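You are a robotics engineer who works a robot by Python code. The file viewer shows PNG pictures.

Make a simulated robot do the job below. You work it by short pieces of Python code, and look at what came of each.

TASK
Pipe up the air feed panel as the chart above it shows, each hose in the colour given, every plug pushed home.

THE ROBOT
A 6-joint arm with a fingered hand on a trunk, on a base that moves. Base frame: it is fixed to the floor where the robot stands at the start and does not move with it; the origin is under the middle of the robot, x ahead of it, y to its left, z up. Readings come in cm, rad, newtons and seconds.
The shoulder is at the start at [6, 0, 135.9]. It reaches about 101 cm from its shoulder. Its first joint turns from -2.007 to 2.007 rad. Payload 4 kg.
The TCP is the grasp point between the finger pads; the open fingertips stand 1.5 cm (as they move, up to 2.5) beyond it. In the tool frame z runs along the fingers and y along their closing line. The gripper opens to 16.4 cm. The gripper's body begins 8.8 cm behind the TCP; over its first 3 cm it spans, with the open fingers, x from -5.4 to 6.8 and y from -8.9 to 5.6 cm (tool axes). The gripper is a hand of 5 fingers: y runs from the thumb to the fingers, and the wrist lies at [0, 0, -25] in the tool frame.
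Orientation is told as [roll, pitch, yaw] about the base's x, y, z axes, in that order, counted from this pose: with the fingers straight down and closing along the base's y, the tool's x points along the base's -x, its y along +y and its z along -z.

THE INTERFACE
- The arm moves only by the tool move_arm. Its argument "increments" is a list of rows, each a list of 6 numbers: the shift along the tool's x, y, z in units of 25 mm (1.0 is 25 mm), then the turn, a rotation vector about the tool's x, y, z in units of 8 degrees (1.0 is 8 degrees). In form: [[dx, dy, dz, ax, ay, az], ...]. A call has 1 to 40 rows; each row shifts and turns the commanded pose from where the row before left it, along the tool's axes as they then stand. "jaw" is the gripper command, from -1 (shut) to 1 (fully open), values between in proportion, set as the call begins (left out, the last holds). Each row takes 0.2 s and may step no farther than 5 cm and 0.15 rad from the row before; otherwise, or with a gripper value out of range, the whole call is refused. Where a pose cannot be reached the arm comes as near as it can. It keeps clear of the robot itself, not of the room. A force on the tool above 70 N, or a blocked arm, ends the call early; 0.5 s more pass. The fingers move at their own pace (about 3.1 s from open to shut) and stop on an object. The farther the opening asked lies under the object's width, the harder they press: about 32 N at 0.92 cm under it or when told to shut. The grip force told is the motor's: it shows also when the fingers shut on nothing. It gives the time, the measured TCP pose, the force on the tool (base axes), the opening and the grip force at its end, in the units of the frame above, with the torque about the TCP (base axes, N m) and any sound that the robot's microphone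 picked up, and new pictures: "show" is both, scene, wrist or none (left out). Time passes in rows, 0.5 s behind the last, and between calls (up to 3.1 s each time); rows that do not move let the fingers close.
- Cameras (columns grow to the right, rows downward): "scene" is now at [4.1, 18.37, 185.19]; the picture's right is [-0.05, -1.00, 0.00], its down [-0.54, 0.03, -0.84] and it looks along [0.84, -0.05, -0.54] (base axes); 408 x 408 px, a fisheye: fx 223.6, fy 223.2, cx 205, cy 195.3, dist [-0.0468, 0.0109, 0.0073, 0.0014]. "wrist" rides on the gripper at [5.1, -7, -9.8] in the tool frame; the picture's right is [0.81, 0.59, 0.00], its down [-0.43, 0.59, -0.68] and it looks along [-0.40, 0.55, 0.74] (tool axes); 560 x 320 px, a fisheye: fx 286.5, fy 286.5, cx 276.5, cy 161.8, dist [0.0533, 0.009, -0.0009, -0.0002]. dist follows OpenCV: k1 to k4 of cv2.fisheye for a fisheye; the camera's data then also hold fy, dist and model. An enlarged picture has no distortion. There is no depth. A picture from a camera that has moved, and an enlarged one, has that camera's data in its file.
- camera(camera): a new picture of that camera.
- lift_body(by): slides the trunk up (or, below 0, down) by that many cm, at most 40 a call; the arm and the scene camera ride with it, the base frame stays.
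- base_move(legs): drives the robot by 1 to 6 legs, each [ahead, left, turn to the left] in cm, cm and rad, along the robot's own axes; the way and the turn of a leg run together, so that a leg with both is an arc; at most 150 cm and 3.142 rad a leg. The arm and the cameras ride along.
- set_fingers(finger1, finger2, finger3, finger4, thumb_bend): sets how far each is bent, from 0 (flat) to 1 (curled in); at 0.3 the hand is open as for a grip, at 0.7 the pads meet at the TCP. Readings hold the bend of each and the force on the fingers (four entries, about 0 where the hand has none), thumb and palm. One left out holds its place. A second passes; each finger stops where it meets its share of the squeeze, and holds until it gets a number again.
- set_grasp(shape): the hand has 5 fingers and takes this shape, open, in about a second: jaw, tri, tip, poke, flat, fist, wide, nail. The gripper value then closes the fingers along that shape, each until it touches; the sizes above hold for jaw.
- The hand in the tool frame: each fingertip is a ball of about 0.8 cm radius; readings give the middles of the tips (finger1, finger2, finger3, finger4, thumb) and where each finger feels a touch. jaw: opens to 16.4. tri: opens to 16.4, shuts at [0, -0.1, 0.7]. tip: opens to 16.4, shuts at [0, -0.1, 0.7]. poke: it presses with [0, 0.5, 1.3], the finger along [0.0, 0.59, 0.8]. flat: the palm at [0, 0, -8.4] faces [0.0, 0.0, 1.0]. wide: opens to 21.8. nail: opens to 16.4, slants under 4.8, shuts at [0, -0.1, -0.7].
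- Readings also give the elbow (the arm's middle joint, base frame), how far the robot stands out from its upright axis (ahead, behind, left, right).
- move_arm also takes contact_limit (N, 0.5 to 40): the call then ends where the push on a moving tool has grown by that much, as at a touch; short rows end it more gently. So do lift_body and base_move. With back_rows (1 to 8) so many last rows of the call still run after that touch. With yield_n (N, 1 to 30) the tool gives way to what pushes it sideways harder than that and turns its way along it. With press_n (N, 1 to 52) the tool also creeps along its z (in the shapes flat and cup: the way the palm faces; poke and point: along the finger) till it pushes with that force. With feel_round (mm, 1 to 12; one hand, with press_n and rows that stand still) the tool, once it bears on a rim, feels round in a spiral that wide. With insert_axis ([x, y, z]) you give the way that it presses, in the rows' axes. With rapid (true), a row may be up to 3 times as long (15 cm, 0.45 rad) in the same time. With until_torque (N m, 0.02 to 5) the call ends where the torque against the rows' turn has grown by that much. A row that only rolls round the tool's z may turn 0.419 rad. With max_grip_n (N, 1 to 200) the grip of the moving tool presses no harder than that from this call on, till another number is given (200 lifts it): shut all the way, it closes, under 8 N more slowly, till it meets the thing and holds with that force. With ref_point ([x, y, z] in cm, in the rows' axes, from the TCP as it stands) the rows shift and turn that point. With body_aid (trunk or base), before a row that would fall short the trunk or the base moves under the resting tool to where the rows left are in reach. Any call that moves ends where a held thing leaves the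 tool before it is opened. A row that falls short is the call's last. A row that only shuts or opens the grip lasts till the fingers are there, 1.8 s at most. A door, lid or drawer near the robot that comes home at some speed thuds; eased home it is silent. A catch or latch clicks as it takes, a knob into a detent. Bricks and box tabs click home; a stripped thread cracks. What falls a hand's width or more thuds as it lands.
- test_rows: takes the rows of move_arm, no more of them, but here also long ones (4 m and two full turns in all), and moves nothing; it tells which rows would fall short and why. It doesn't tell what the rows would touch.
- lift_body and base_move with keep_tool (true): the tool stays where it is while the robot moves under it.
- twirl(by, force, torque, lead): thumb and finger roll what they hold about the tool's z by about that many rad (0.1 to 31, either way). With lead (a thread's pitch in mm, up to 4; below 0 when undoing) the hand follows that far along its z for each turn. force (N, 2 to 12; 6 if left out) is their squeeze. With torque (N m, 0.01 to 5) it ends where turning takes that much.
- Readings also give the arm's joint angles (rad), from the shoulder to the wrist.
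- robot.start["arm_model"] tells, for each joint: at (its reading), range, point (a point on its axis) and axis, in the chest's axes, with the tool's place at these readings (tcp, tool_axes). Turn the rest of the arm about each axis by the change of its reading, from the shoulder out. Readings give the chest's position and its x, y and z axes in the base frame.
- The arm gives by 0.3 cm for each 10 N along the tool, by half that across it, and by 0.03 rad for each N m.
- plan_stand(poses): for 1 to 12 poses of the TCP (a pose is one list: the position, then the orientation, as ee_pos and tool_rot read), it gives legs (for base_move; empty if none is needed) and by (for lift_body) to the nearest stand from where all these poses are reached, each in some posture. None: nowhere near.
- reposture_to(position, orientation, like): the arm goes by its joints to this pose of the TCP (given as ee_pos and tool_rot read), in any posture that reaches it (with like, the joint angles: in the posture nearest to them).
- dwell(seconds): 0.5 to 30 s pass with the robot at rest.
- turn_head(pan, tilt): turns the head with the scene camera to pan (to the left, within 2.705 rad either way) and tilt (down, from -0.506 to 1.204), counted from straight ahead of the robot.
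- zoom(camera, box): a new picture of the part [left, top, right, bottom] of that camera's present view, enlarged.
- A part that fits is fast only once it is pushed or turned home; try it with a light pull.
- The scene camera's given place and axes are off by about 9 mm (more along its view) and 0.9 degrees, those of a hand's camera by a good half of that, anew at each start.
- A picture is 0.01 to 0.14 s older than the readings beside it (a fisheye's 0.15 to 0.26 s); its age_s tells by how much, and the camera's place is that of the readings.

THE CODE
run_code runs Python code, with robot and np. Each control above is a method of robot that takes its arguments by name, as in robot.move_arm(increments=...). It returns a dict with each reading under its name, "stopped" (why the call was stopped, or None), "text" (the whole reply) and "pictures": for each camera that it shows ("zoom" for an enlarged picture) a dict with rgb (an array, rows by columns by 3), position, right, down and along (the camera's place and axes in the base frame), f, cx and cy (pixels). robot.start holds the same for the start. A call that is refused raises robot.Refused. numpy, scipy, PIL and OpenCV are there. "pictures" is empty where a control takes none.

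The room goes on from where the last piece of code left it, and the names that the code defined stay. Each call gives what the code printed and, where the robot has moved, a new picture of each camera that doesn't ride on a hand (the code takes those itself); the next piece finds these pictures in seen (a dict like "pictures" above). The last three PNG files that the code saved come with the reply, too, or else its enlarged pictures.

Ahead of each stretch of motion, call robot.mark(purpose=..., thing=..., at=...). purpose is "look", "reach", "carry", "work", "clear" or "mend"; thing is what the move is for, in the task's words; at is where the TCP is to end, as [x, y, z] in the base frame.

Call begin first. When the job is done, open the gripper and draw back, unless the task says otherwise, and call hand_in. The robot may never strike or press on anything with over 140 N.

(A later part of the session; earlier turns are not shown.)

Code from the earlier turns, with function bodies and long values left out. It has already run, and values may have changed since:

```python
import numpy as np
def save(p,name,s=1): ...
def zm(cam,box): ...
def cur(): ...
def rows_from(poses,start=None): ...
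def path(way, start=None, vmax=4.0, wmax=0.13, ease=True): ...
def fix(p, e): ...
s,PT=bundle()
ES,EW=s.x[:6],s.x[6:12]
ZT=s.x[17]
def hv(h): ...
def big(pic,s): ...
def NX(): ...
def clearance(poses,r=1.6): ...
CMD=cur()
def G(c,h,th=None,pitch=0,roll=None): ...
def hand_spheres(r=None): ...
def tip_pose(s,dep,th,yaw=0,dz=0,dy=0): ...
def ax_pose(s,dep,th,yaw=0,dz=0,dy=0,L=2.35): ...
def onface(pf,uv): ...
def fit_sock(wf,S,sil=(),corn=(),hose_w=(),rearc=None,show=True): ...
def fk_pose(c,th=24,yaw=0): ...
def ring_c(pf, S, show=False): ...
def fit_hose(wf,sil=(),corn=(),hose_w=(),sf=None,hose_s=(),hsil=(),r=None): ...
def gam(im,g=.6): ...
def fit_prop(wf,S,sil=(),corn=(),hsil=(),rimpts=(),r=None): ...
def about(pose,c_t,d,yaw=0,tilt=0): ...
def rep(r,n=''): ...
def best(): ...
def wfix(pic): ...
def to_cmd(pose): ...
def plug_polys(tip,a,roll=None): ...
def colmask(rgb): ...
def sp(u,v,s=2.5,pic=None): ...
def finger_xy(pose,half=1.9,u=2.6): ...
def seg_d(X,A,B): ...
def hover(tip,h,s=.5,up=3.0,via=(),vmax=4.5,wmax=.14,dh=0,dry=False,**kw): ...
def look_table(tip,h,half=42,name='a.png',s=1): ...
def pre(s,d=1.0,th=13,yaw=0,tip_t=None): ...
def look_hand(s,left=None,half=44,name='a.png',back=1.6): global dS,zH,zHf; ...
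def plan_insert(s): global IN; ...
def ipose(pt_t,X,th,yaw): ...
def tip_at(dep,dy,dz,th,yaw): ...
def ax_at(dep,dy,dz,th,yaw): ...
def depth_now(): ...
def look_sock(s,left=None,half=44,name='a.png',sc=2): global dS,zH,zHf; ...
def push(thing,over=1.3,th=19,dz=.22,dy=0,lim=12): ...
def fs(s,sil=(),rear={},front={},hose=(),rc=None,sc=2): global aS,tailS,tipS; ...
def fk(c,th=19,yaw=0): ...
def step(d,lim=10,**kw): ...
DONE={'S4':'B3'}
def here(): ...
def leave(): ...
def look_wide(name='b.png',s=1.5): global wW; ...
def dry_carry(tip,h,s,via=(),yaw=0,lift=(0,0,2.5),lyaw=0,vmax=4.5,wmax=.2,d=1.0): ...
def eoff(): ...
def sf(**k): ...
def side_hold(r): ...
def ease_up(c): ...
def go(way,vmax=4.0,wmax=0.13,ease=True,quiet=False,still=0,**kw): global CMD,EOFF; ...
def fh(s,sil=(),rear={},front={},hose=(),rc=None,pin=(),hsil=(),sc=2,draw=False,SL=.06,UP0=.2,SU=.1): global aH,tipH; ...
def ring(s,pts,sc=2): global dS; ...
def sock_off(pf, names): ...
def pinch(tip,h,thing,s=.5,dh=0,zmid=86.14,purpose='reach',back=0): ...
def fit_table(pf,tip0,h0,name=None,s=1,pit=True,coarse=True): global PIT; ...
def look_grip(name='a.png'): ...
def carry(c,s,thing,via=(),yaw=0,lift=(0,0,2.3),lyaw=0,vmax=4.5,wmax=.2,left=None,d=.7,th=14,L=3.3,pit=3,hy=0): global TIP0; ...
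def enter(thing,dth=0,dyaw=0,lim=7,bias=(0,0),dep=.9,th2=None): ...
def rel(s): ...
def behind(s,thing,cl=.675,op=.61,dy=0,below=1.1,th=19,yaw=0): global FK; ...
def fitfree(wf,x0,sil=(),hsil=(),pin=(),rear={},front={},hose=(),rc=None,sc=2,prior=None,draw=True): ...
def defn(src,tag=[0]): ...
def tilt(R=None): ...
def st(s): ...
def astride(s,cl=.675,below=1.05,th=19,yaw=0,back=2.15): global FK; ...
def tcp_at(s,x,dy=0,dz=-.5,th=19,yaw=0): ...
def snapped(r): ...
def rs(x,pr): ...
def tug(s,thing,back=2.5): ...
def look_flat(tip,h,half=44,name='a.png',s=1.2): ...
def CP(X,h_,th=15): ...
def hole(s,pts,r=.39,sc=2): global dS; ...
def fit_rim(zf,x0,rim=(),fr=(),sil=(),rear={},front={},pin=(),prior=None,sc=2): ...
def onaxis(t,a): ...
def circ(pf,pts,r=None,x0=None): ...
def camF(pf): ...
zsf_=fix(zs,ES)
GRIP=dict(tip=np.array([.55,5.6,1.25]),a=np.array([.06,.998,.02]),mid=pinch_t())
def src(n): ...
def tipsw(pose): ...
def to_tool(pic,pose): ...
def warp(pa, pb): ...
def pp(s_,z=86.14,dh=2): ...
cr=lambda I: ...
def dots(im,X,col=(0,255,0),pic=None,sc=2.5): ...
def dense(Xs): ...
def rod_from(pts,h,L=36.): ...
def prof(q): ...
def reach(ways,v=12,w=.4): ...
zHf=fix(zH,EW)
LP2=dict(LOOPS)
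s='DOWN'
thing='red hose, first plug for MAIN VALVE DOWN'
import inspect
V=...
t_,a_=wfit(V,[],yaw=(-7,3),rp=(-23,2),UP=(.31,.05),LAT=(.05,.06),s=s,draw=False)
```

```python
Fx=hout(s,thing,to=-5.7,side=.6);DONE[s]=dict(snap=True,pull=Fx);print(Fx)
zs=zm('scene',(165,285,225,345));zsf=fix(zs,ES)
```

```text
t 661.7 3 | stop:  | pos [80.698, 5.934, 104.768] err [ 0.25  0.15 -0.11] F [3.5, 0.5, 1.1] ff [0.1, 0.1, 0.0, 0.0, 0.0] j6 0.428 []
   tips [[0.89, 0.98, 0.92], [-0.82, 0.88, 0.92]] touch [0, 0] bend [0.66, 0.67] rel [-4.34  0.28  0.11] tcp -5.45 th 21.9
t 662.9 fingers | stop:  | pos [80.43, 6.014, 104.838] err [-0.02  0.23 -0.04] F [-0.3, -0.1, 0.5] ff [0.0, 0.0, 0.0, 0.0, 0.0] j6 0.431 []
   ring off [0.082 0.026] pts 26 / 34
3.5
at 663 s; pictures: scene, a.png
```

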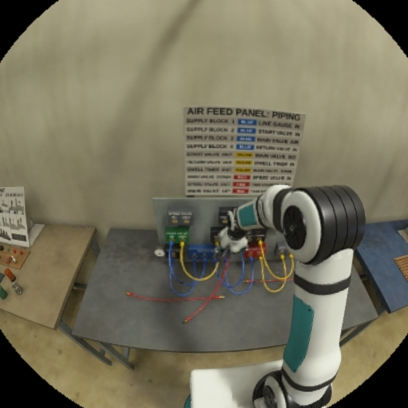

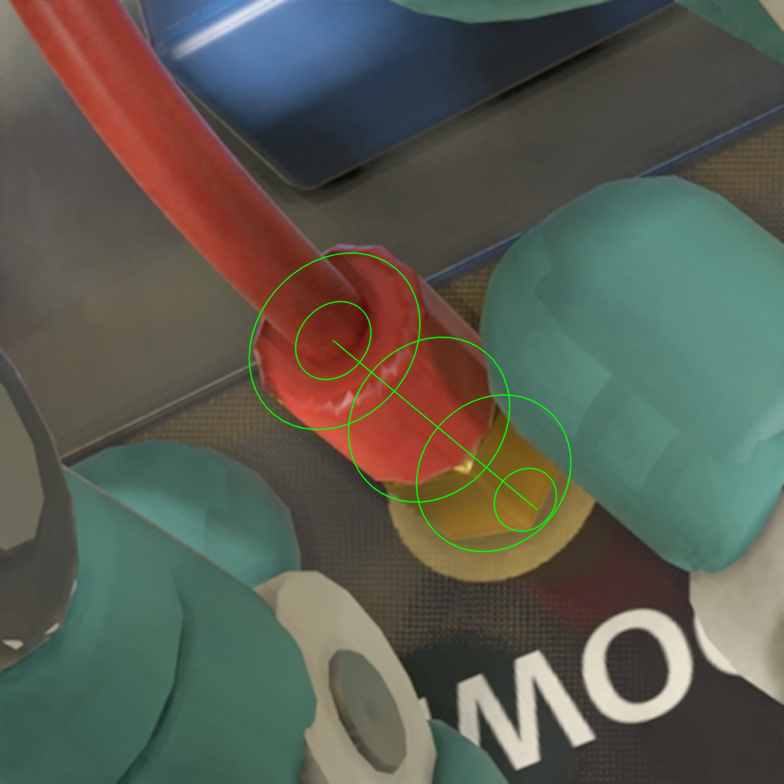

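```python
zs=zm('scene',(165,285,225,345));zsf=fix(zs,ES);save(gam(big(zs,2.5),.8),'a.png')
```

```text
    way=[to_cmd(w) for w in list(via)+[pose]];ps=path(way,CMD,vmax,wmax);print(len(ps),'rows',clearance(ps,(3.1,SIDE)))
    if dry: print(robot.test_rows(increments=rows_from(ps,CMD))['text'][:200]);return
    return go(way,vmax,wmax,**kw)

at 663 s; pictures: a.png
```

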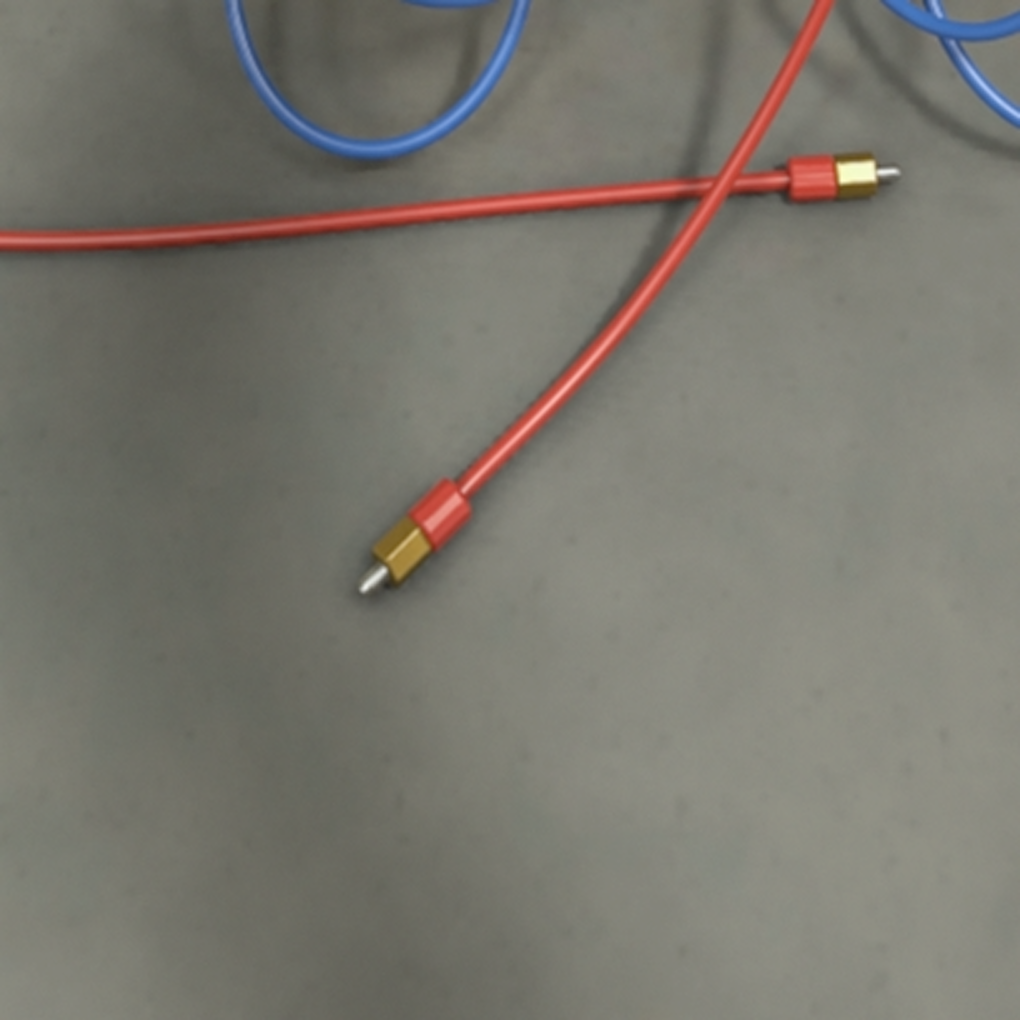

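```python
tip,h=loc((358,595),(462,492))
s='SPin';thing='red hose, second plug for SPEED VALVE IN'
st0=rod_run(rod_flat([61.7,28,86.4,-89]),[(59,25,96,-85),(57,11,105,-45),(68,5,107,-8),(81,5.8,104.3,0)]);rod_rep(st0)
X=st0[1];print(np.round(X[::3],1))
for TH,SIDE in((12,11.7),(1.5,2.9)):
    P=pp(-.7);print(TH,hclear([P],(3.1,SIDE)),clearance([P],(3.1,SIDE)))
```

```text
table plug [56.49 25.47 85.75] h 132.6 pitch 0.0 fill 0.96
   free tip [57.8 27.6 85.6] h 125 pitch -2 minx 57.8
[[ 81.    5.8 104.3]
 [ 75.9   6.7 101.6]
 [ 72.5   8.6  97.1]
 [ 69.7  11.4  92.5]
 [ 66.8  15.   88.8]
 [ 63.5  19.4  86.5]
 [ 60.1  24.3  85.7]]
12 {('S1', 'LG'): (-0.3, 'f4', 0), ('S2', 'STin'): (1.8, 'f4', 0), ('STout', 'GO'): (1.5, 'wrist', 0)} {'table': (0.32, 'f2', 0), 'panel': (17.61, 'f4', 0), 'blocks': (15.05, 'f4', 0), 'barrel': (19.2, 'wrist', 0)}
1.5 {('S1', 'LG'): (2.2, 'f4', 0), ('S2', 'STin'): (3.5, 'body', 0), ('STout', 'GO'): (2.7, 'body', 0)} {'table': (0.11, 'f1', 0), 'panel': (23.05, 'f4', 0), 'blocks': (19.71, 'body', 0), 'barrel': (23.63, 'wrist', 0)}
at 663 s; pictures: b.png
```

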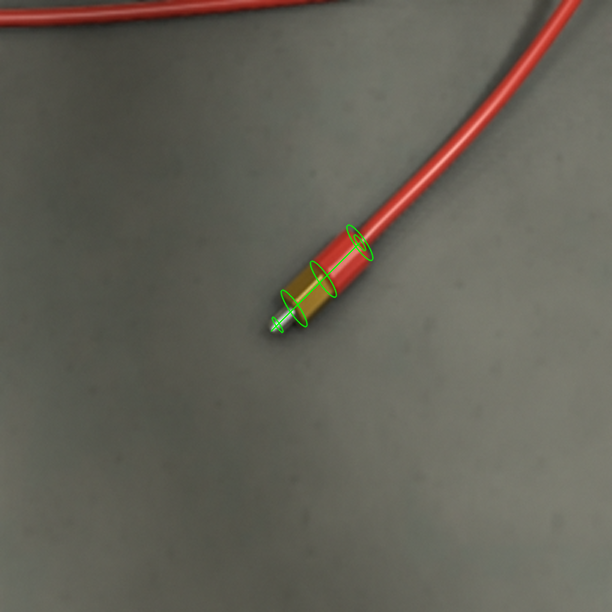

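```python
TH,SIDE=1.5,2.9
t0,a0=tip.copy(),hv(h);p,R=here()
XR=X+np.linspace(0,1,len(X))[:,None]**2*(np.r_[tip[:2],85.6]-X[-1])
way=[(p+[-1.5,0,3.6],R),G([70,11,109],35,16),G([60,19,100],105,9),grab(t0,a0,5,2.4)]
ps=path([to_cmd(w) for w in way],CMD,4.5,.148);print(len(ps),hclear(ps[1:],(3.1,2.9),{'R1':XR[:-5]}),clearance(ps,(3.1,2.9)))
print(robot.test_rows(increments=rows_from(ps,CMD))['text'][:100])
```

```text
18 {('S1', 'LG'): (2.9, 'f4', 16), ('S2', 'STin'): (2.9, 'f4', 15), ('S3', 'AIR'): (3.5, 'f4', 0), ('STout', 'GO'): (2.0, 'body', 16), 'R1': (3.3, 'f1', 16)} {'table': (2.39, 'f1', 17), 'panel': (5.43, 'f3', 0), 'blocks': (2.03, 'f3', 0), 'barrel': (2.24, 'f3', 0)}
every row is in reach
fingertips at the last pose, as now bent (base frame): [[59.9, 17.9, 88.5], [5
at 663 s; pictures: scene
```

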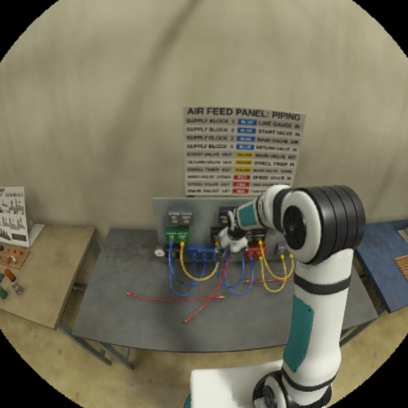

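```python
print(set(hand_spheres((3.1,2.9))[2]))
robot.mark(purpose='reach',thing=thing,at=[float(x) for x in pp(-.7,86.1)[0]])
r=go([to_cmd(w) for w in way],4.5,.148,still=2)
t1,h1=look_table(tip,h);t1,h1=look_flat(np.r_[t1[:2],ZT],h1,name='b.png');print(tip,h,t1,h1)
```

```text
{'th', 'body', 'f1', 'wrist', 'cam', 'f3', 'f2', 'f4'}
t 667.1 20 | stop:  | pos [61.186, 20.492, 89.407] err [0.   0.24 0.24] F [0.3, -0.7, -0.2] ff [0.0, 0.0, 0.0, 0.0, 0.0] j6 0.501 []
   table plug [56.38 25.46 85.74] h 132.8 pitch -0.8 fill 0.97
   table plug [56.36 25.46 85.75] h 133.2 pitch 0.0 fill 0.97
[56.488 25.47  85.754] 132.55367386390935 [56.36  25.465 85.754] 133.1927984737509
at 667 s; pictures: scene, a.png, b.png
```

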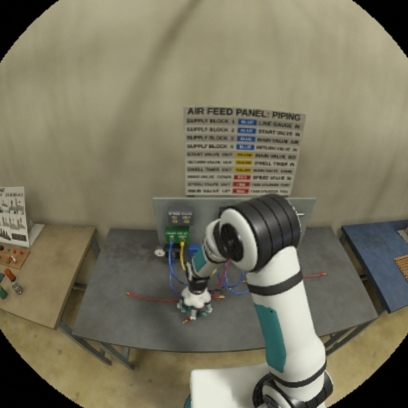

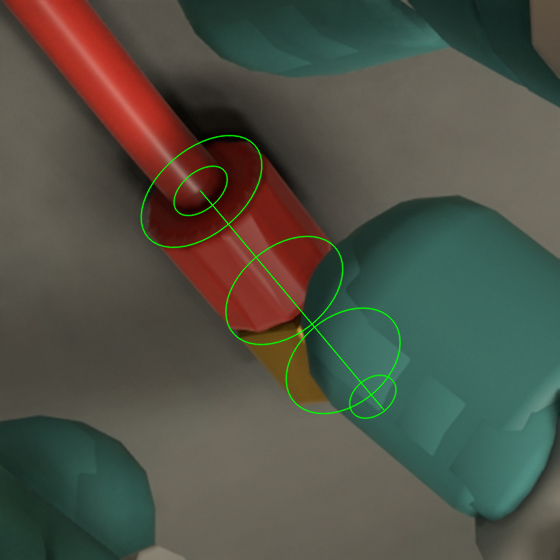

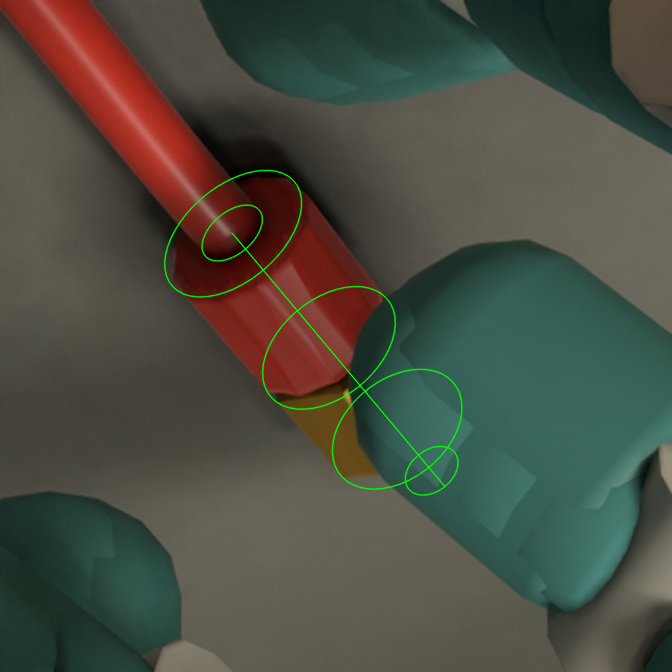

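```python
c,tip,h=down2(.5*tip+.5*(t1-.1*hv(h1)+.05*hv(h1+90)),(h+h1)/2,thing,zmid=86.1);print(c)
```

```text
t 668.2 5 | stop:  | pos [61.021, 20.369, 86.829] err [ 0.07 -0.05  0.13] F [-0.4, -0.9, -0.6] ff [0.0, 0.0, 0.0, 0.0, 0.1] j6 0.415 []
   table plug [56.44 25.37 85.75] h 132.8 pitch 0.0 fill 0.94
   along/lat [ 0.22 -0.11] centre [59.7  21.69 86.14]
   dz -0.02
t 669.2 fingers | stop:  | pos [61.026, 20.369, 86.839] err [ 0.07 -0.05  0.14] F [0.0, 0.3, -0.2] ff [0.0, 0.0, 0.0, 0.0, 0.0] j6 0.415 []
   tips [[0.87, 0.98, 0.91], [-0.89, 1.05, 0.73]] pinch z 86.05
True
at 669 s; pictures: scene, c.png
```

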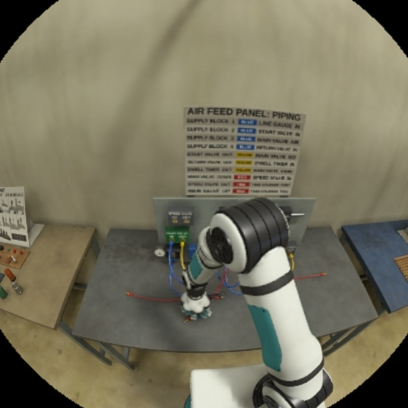

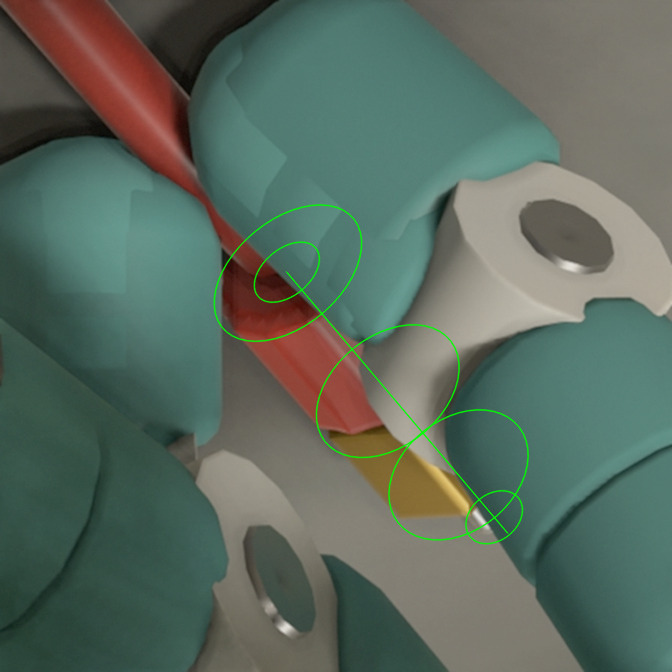

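```python
if lift1(s,thing,(0,0,1.45),0,fs=((.3,0),(.65,.5),(1,1))): sides2()
TH=12
```

```text
t 670.2 4 | stop:  | pos [61.04, 20.518, 88.341] err [0.08 0.09 0.19] F [0.4, 1.2, -0.2] ff [0.0, 0.0, 0.0, 0.1, 0.0] j6 0.438 []
   tips [[2.66, -0.94, 0.74], [0.92, 0.66, 0.81], [-1.0, 0.8, 0.84], [-2.67, -0.9, 0.58]]
t 671.2 fingers | stop:  | pos [61.052, 20.51, 88.309] err [0.1  0.09 0.16] F [-0.6, 0.4, 0.0] ff [0.0, 0.0, 0.1, 0.0, 0.1] j6 0.44 []
    [0.67, 0.67, 0.67, 0.7, 1.0] [[1.04, -0.38, 0.76], [0.95, 0.9, 0.9], [-0.94, 0.91, 0.92], [-0.58, -0.38, 0.44]]
at 672 s; pictures: scene, a.png, b.png
```

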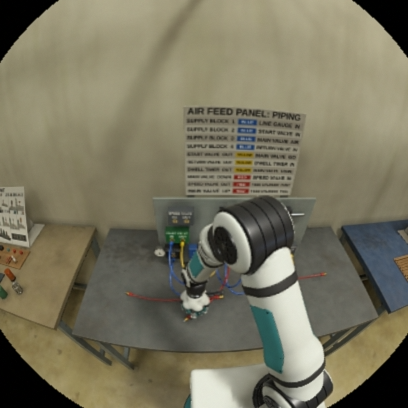

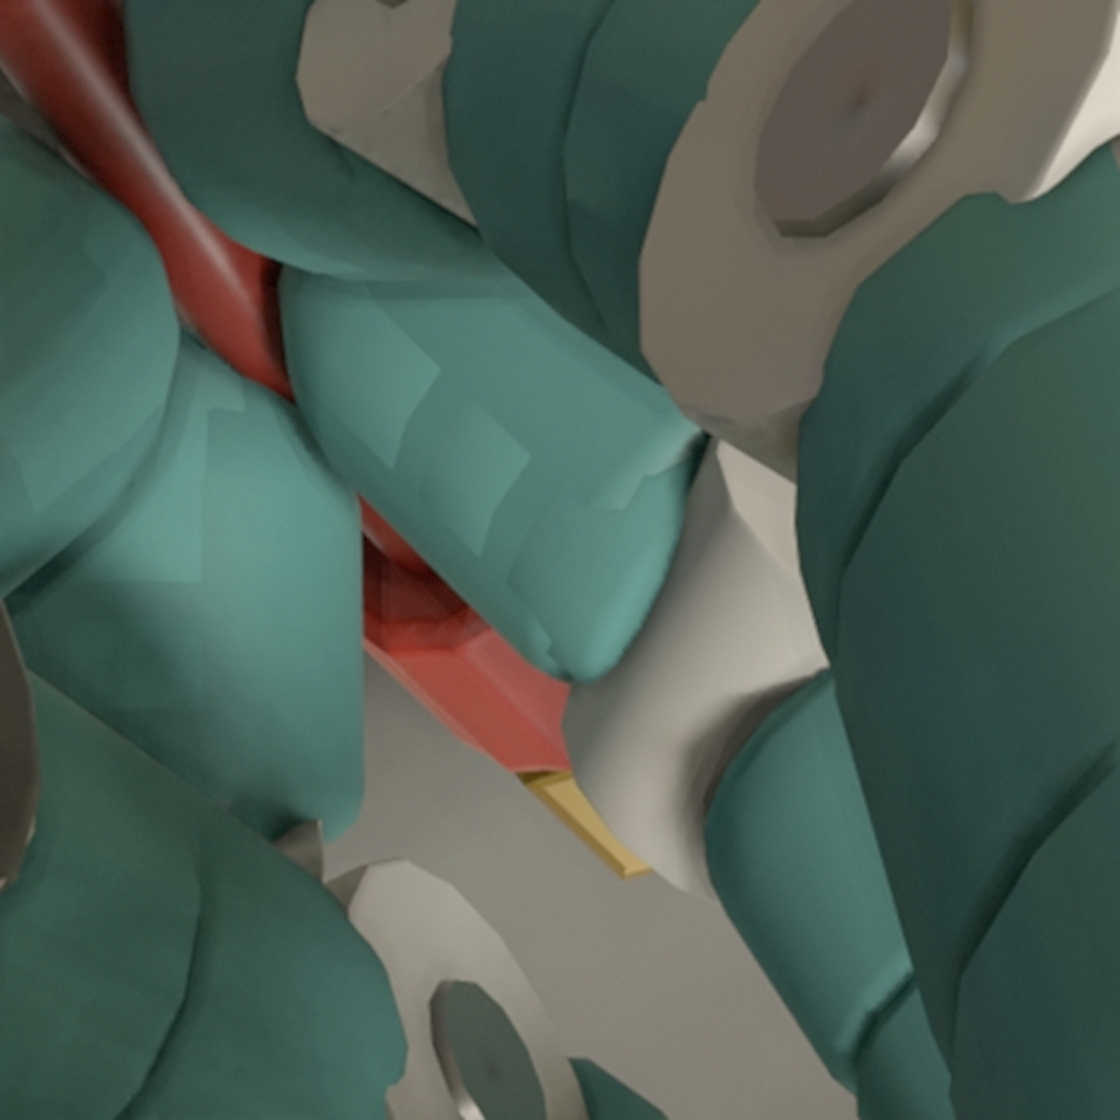

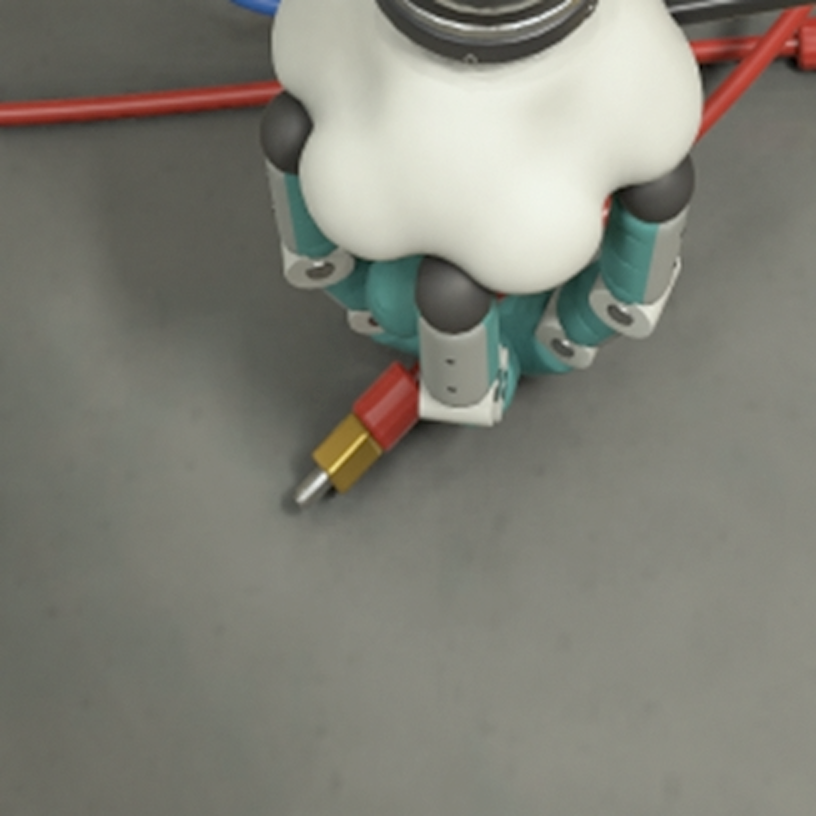

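```python
crop(zHf,(340,560,700,920),6,.7,'a.png');crop(zsf_,(270,340,470,530),10,.8,'b.png')
```

```text
at 672 s; pictures: a.png, b.png
```

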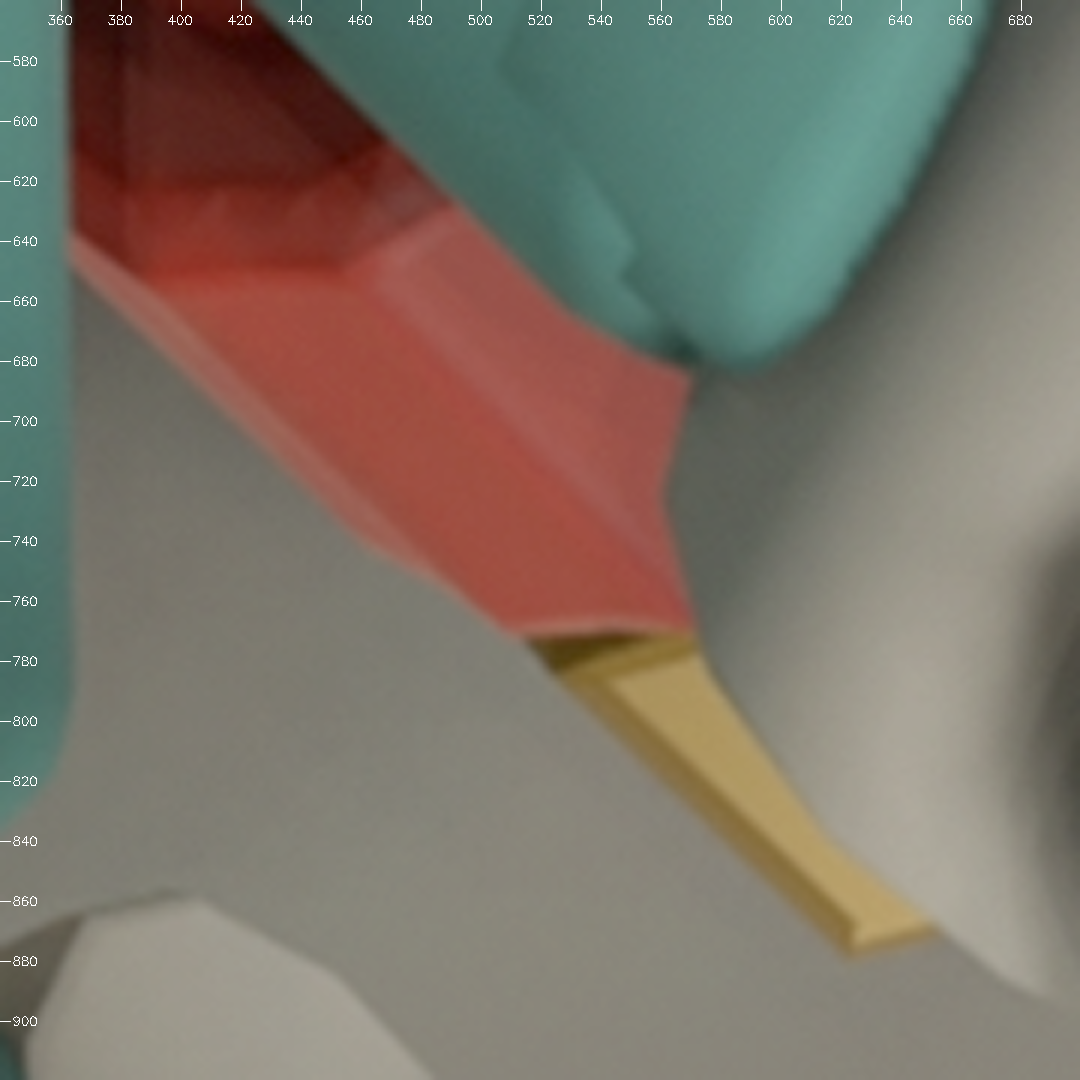

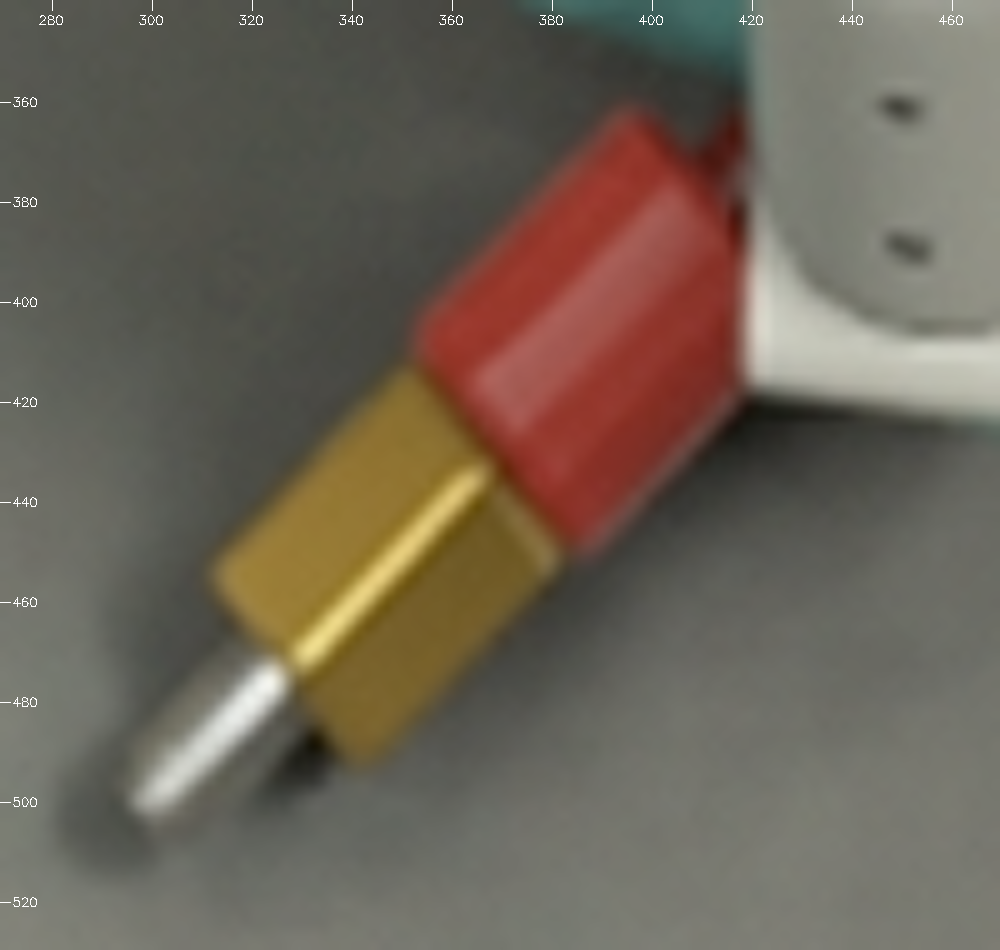

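```python
t_,a_=wfit(dict(sil=[(370,657),(420,703),(460,740),(495,762)],rim=[(368,639),(392,655),(420,651),(455,651),(488,631)],fr=[(515,772),(545,768),(568,770)],hsil=[(535,795),(580,838),(612,869),(640,875)],front={1:(623,880)},hose=[(60,20),(120,120),(190,230),(245,330)]),
 [dict(pic=zsf_,sg=.04,shift=1,pin=[(305,479),(296,492),(297,503),(310,505),(322,493)],hsil=[(320,443),(345,417),(317,462),(333,486),(352,487),(375,462)],sil=[(360,397),(385,370),(395,444),(412,426),(403,367)])],yaw=(-1,3),rp=(-19,4),draw=True)
OLD=(zHf,zsf_,cur());setgrip(t_,a_)
print(PT['SPin'],LP2.keys());print(np.round(LP2[('DOWN','SPin')][::2],1))
```

```text
tip [57.07 25.39 85.96] head 130.3 (in hand -6.2) pitch -14.1 L 5.57 lat 0.06 up 0.17 rms 0.82 sd [0.04 0.09 0.08 0.51 0.66] k [ 0.042 -0.075 -0.001 -0.     0.02   0.     0.   ] shift [-0.08 -0.07  0.    0.  ]
   tip in tool [-0.63  6.19  2.54] rel pitch -15.9 
[ 86.699  27.517 114.686] dict_keys([('S4', 'RVin'), ('DTin', 'RVout'), ('HOME', 'DTout'), ('S1', 'LG'), ('S2', 'STin'), ('S3', 'AIR'), ('STout', 'GO'), ('DOWN', 'SPin'), ('UP', 'PULL')])
[[ 83.3   5.9 104.2]
 [ 79.2   6.8 104.1]
 [ 75.8   9.1 104.3]
 [ 73.4  12.3 105. ]
 [ 72.3  16.1 106.3]
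 [ 72.5  19.7 108.1]
 [ 73.9  23.  110.1]
 [ 76.4  25.5 112.2]
 [ 79.8  27.1 113.9]
 [ 83.8  27.6 114.6]]
at 672 s; pictures: b.png, c.png
```

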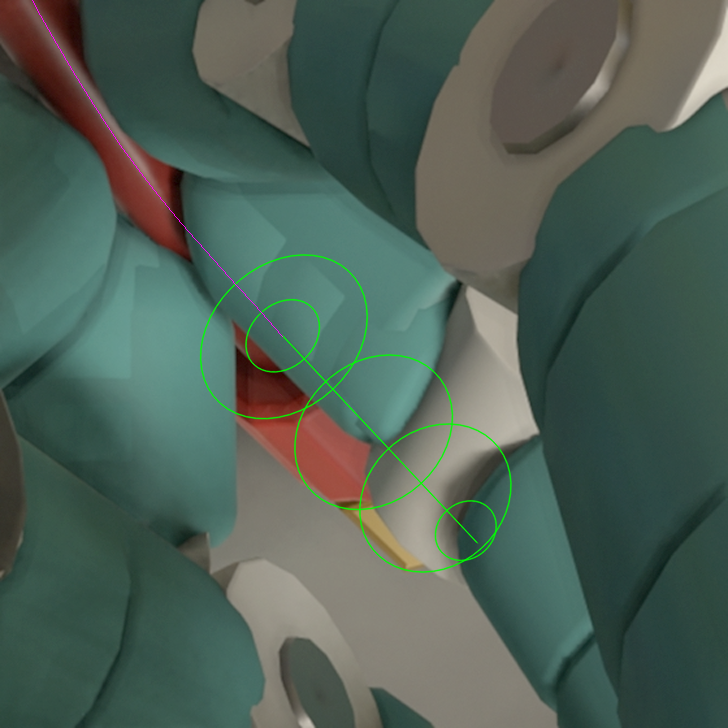

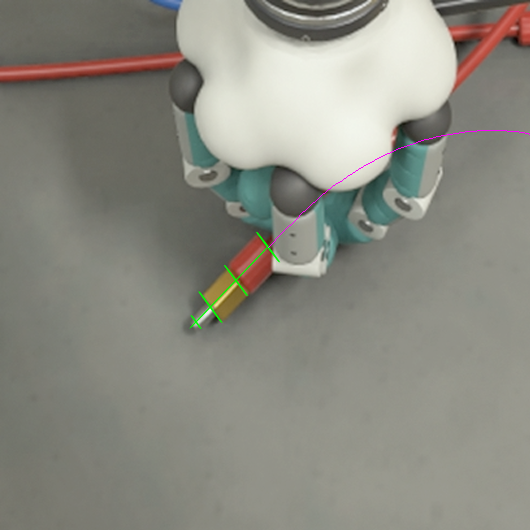

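```python
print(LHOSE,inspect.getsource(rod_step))
way=[G([60,24,95],122,5),G([62,28,107],80,12),G([70,30,114.5],30,16)]
via=[to_cmd(w) for w in way]
TIP0=GRIP['tip'];pe=pre(s,1.,17,3)
ps=path2(list(via)+[(pe[0]-2.0*NX()+[0,0,.3],pe[1]),pe],CMD,3,.12,vz=1.7)
print(hclear(ps,(1.1,1.1)),clearance(ps,(1.1,1.1)))
hcarry(s,thing,via,th=17,yaw=3,d=1.,vmax=3,wmax=.12,dry=True)
```

```text
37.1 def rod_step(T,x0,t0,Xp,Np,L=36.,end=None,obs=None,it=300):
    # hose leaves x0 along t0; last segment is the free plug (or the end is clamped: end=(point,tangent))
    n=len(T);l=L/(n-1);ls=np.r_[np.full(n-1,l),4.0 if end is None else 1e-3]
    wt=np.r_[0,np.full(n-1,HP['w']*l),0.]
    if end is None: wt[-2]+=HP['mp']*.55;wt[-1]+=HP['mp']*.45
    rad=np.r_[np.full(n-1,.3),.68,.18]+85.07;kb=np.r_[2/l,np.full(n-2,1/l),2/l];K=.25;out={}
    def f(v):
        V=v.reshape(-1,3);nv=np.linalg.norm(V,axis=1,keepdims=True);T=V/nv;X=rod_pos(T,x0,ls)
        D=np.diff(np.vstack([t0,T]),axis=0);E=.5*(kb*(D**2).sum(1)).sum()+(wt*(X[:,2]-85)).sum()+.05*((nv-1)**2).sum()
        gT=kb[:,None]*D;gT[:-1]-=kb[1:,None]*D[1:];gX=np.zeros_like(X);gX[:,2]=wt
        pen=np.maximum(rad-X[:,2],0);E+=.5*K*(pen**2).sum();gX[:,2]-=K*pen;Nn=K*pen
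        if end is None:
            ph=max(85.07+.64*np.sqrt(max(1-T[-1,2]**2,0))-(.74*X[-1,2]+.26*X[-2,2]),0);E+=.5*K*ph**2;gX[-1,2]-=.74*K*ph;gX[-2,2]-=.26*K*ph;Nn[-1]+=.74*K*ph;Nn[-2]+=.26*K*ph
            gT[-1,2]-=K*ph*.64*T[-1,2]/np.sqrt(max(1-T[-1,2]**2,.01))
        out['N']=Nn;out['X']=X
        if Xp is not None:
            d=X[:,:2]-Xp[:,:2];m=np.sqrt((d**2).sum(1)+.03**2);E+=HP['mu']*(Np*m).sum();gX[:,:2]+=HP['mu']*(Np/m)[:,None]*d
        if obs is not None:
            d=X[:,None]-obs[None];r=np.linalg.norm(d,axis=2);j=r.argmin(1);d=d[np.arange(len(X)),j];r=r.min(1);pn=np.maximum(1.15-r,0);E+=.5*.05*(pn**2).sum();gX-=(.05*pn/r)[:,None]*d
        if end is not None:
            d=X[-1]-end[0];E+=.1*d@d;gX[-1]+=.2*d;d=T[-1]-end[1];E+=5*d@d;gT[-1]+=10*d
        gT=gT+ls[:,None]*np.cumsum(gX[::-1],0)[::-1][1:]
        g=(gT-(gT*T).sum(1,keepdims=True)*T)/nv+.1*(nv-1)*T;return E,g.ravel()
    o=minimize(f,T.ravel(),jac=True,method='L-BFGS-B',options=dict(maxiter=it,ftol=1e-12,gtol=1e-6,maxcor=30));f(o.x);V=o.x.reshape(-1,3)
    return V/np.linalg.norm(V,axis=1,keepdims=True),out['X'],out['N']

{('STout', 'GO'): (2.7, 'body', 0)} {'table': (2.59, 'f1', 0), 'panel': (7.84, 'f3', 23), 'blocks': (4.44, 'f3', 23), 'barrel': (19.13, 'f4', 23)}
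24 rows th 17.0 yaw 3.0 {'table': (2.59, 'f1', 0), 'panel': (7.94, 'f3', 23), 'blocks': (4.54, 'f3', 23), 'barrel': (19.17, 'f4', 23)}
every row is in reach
at 672 s; pictures: scene
```

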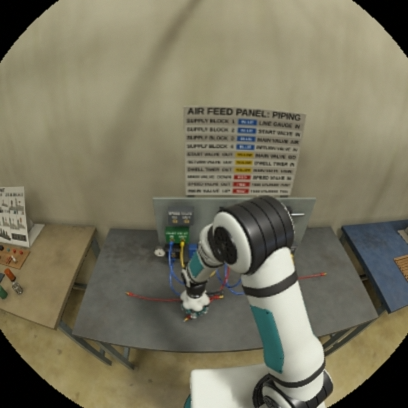

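```python
way=[G([59.5,23.5,95],119,5),G([63.5,28,106],78,12),G([73,28.7,113.5],31,16)]
via=[to_cmd(w) for w in way]
ps=path2(list(via)+[(pe[0]-2.0*NX()+[0,0,.3],pe[1]),pe],CMD,3,.12,vz=1.7)
o=hclear(ps,(1.1,1.1));print(o)
if min(v[0] for v in o.values())>1.5:
    r=hcarry(s,thing,via,th=17,yaw=3,d=1.,vmax=3,wmax=.12);sview(s);wide(s);save(gam(big(zsf_,2),.7),'c.png')
```

```text
{('STout', 'GO'): (2.8, 'body', 0)}
23 rows th 17.0 yaw 3.0 {'table': (2.62, 'f1', 0), 'panel': (7.94, 'f3', 22), 'blocks': (4.54, 'f3', 22), 'barrel': (19.17, 'f4', 22)}
t 677.0 25 | stop:  | pos [78.963, 28.277, 115.219] err [ 0.04  0.28 -0.04] F [0.2, 0.0, 0.2] ff [0.0, 0.0, 0.0, 0.0, 0.0] j6 0.88 []
   tips [[0.91, 0.83, 0.88], [-0.94, 0.91, 0.92]] touch [0, 0] bend [0.67, 0.66] rel [-6.64  0.69 -0.1 ] tcp -7.75 th 17.1
   ring off [0.121 0.063] pts 34 / 36
socket at [[417. 359.]]
at 677 s; pictures: scene, a.png, b.png, c.png
```

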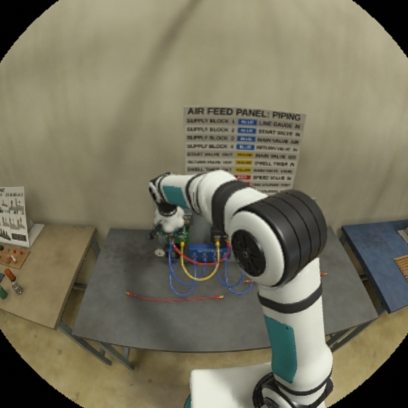

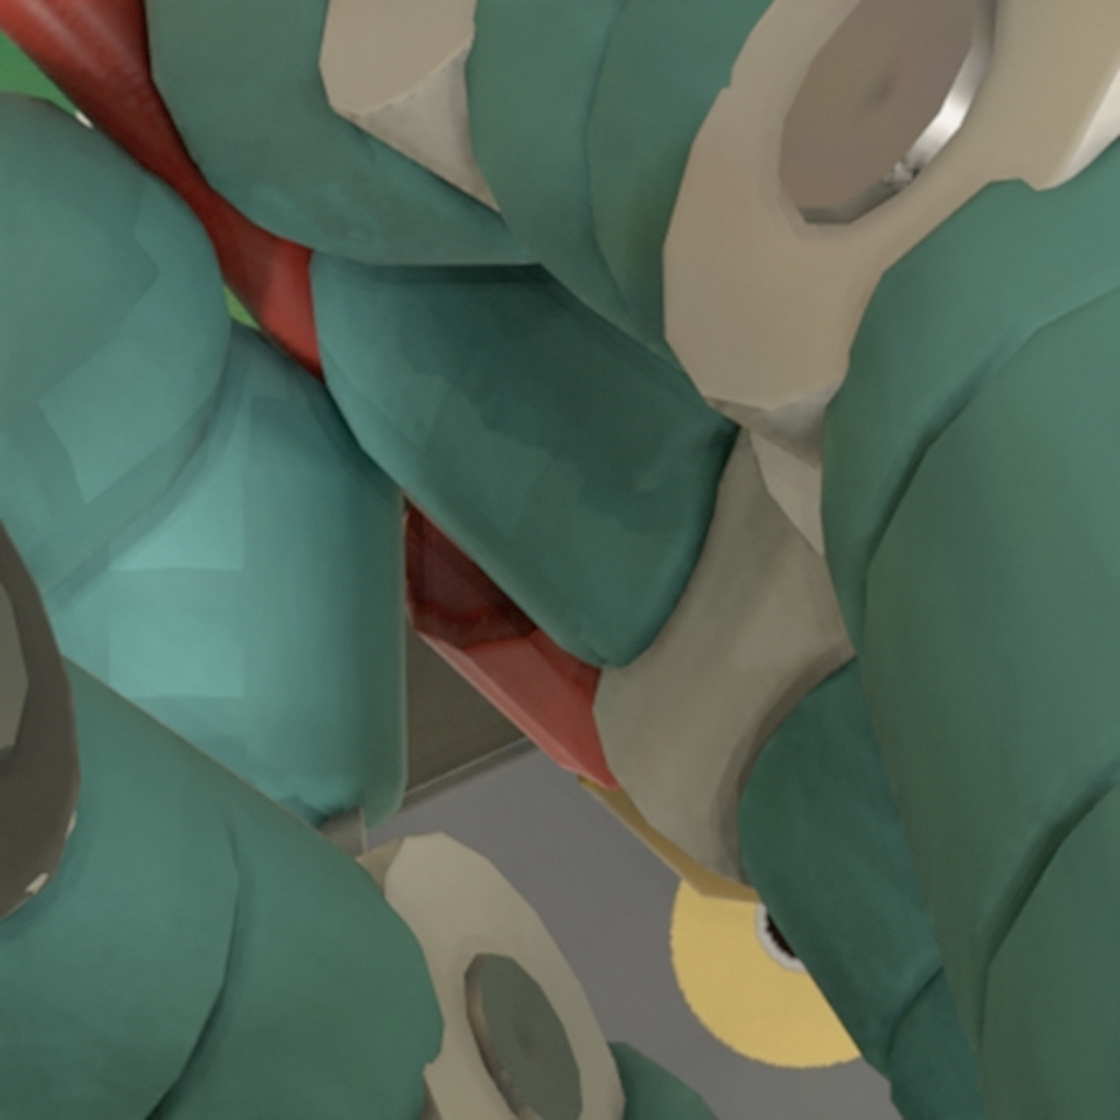

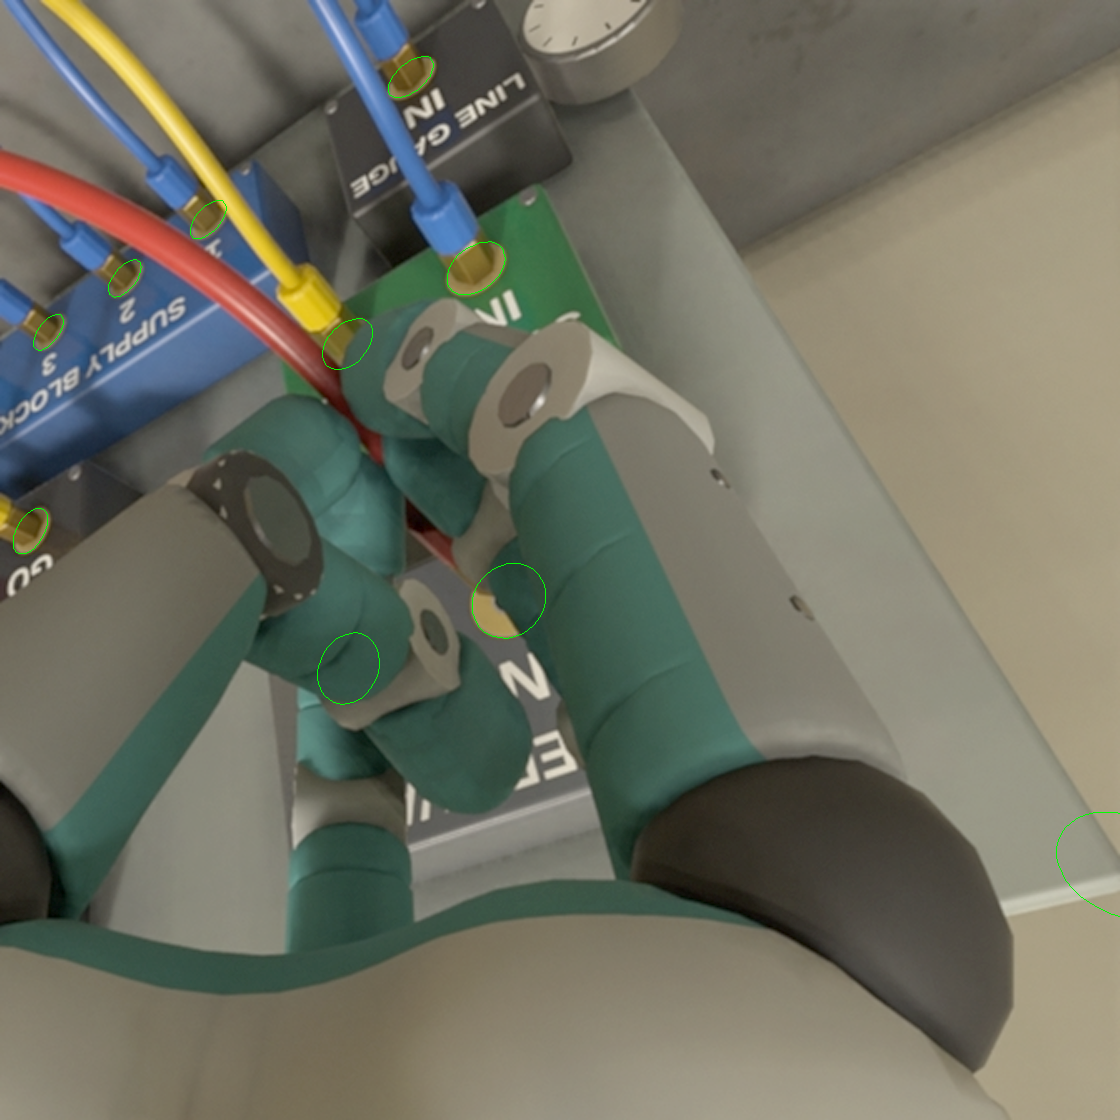

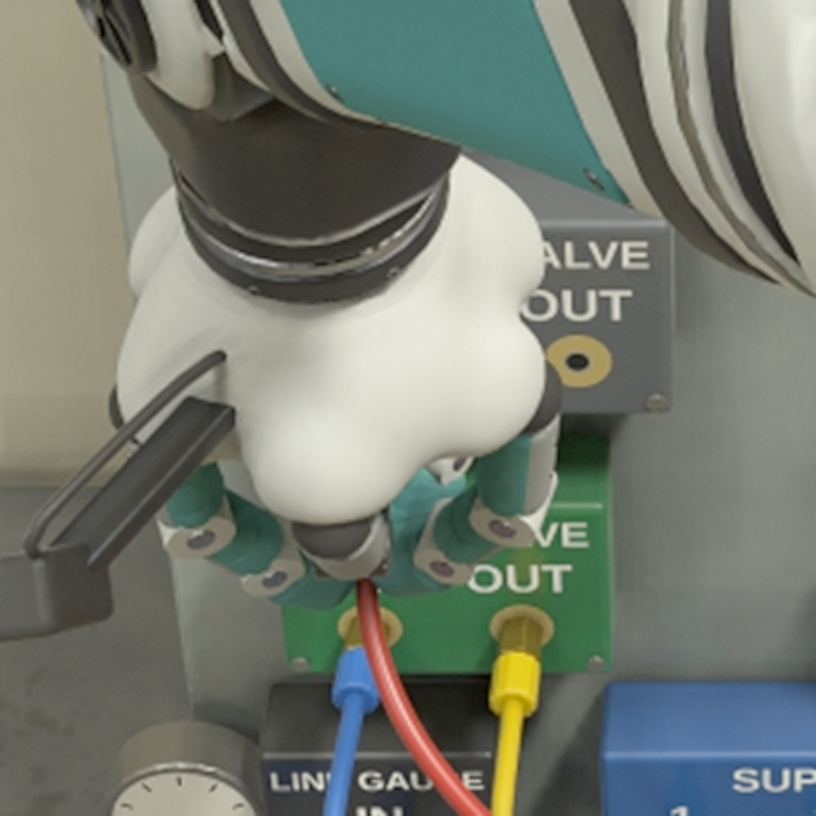

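```python
crop(zHf,(380,540,800,960),5,.6,'b.png');cmp2((0,500,100,420),2.2);socks(s,['SPin','STin'])
```

```text
ring off [0.123 0.065] pts 34 / 36
   ring off [0.127 0.154] pts 58 / 74
   dS [0.1  0.1  0.03]
at 677 s; pictures: b.png, a.png
```

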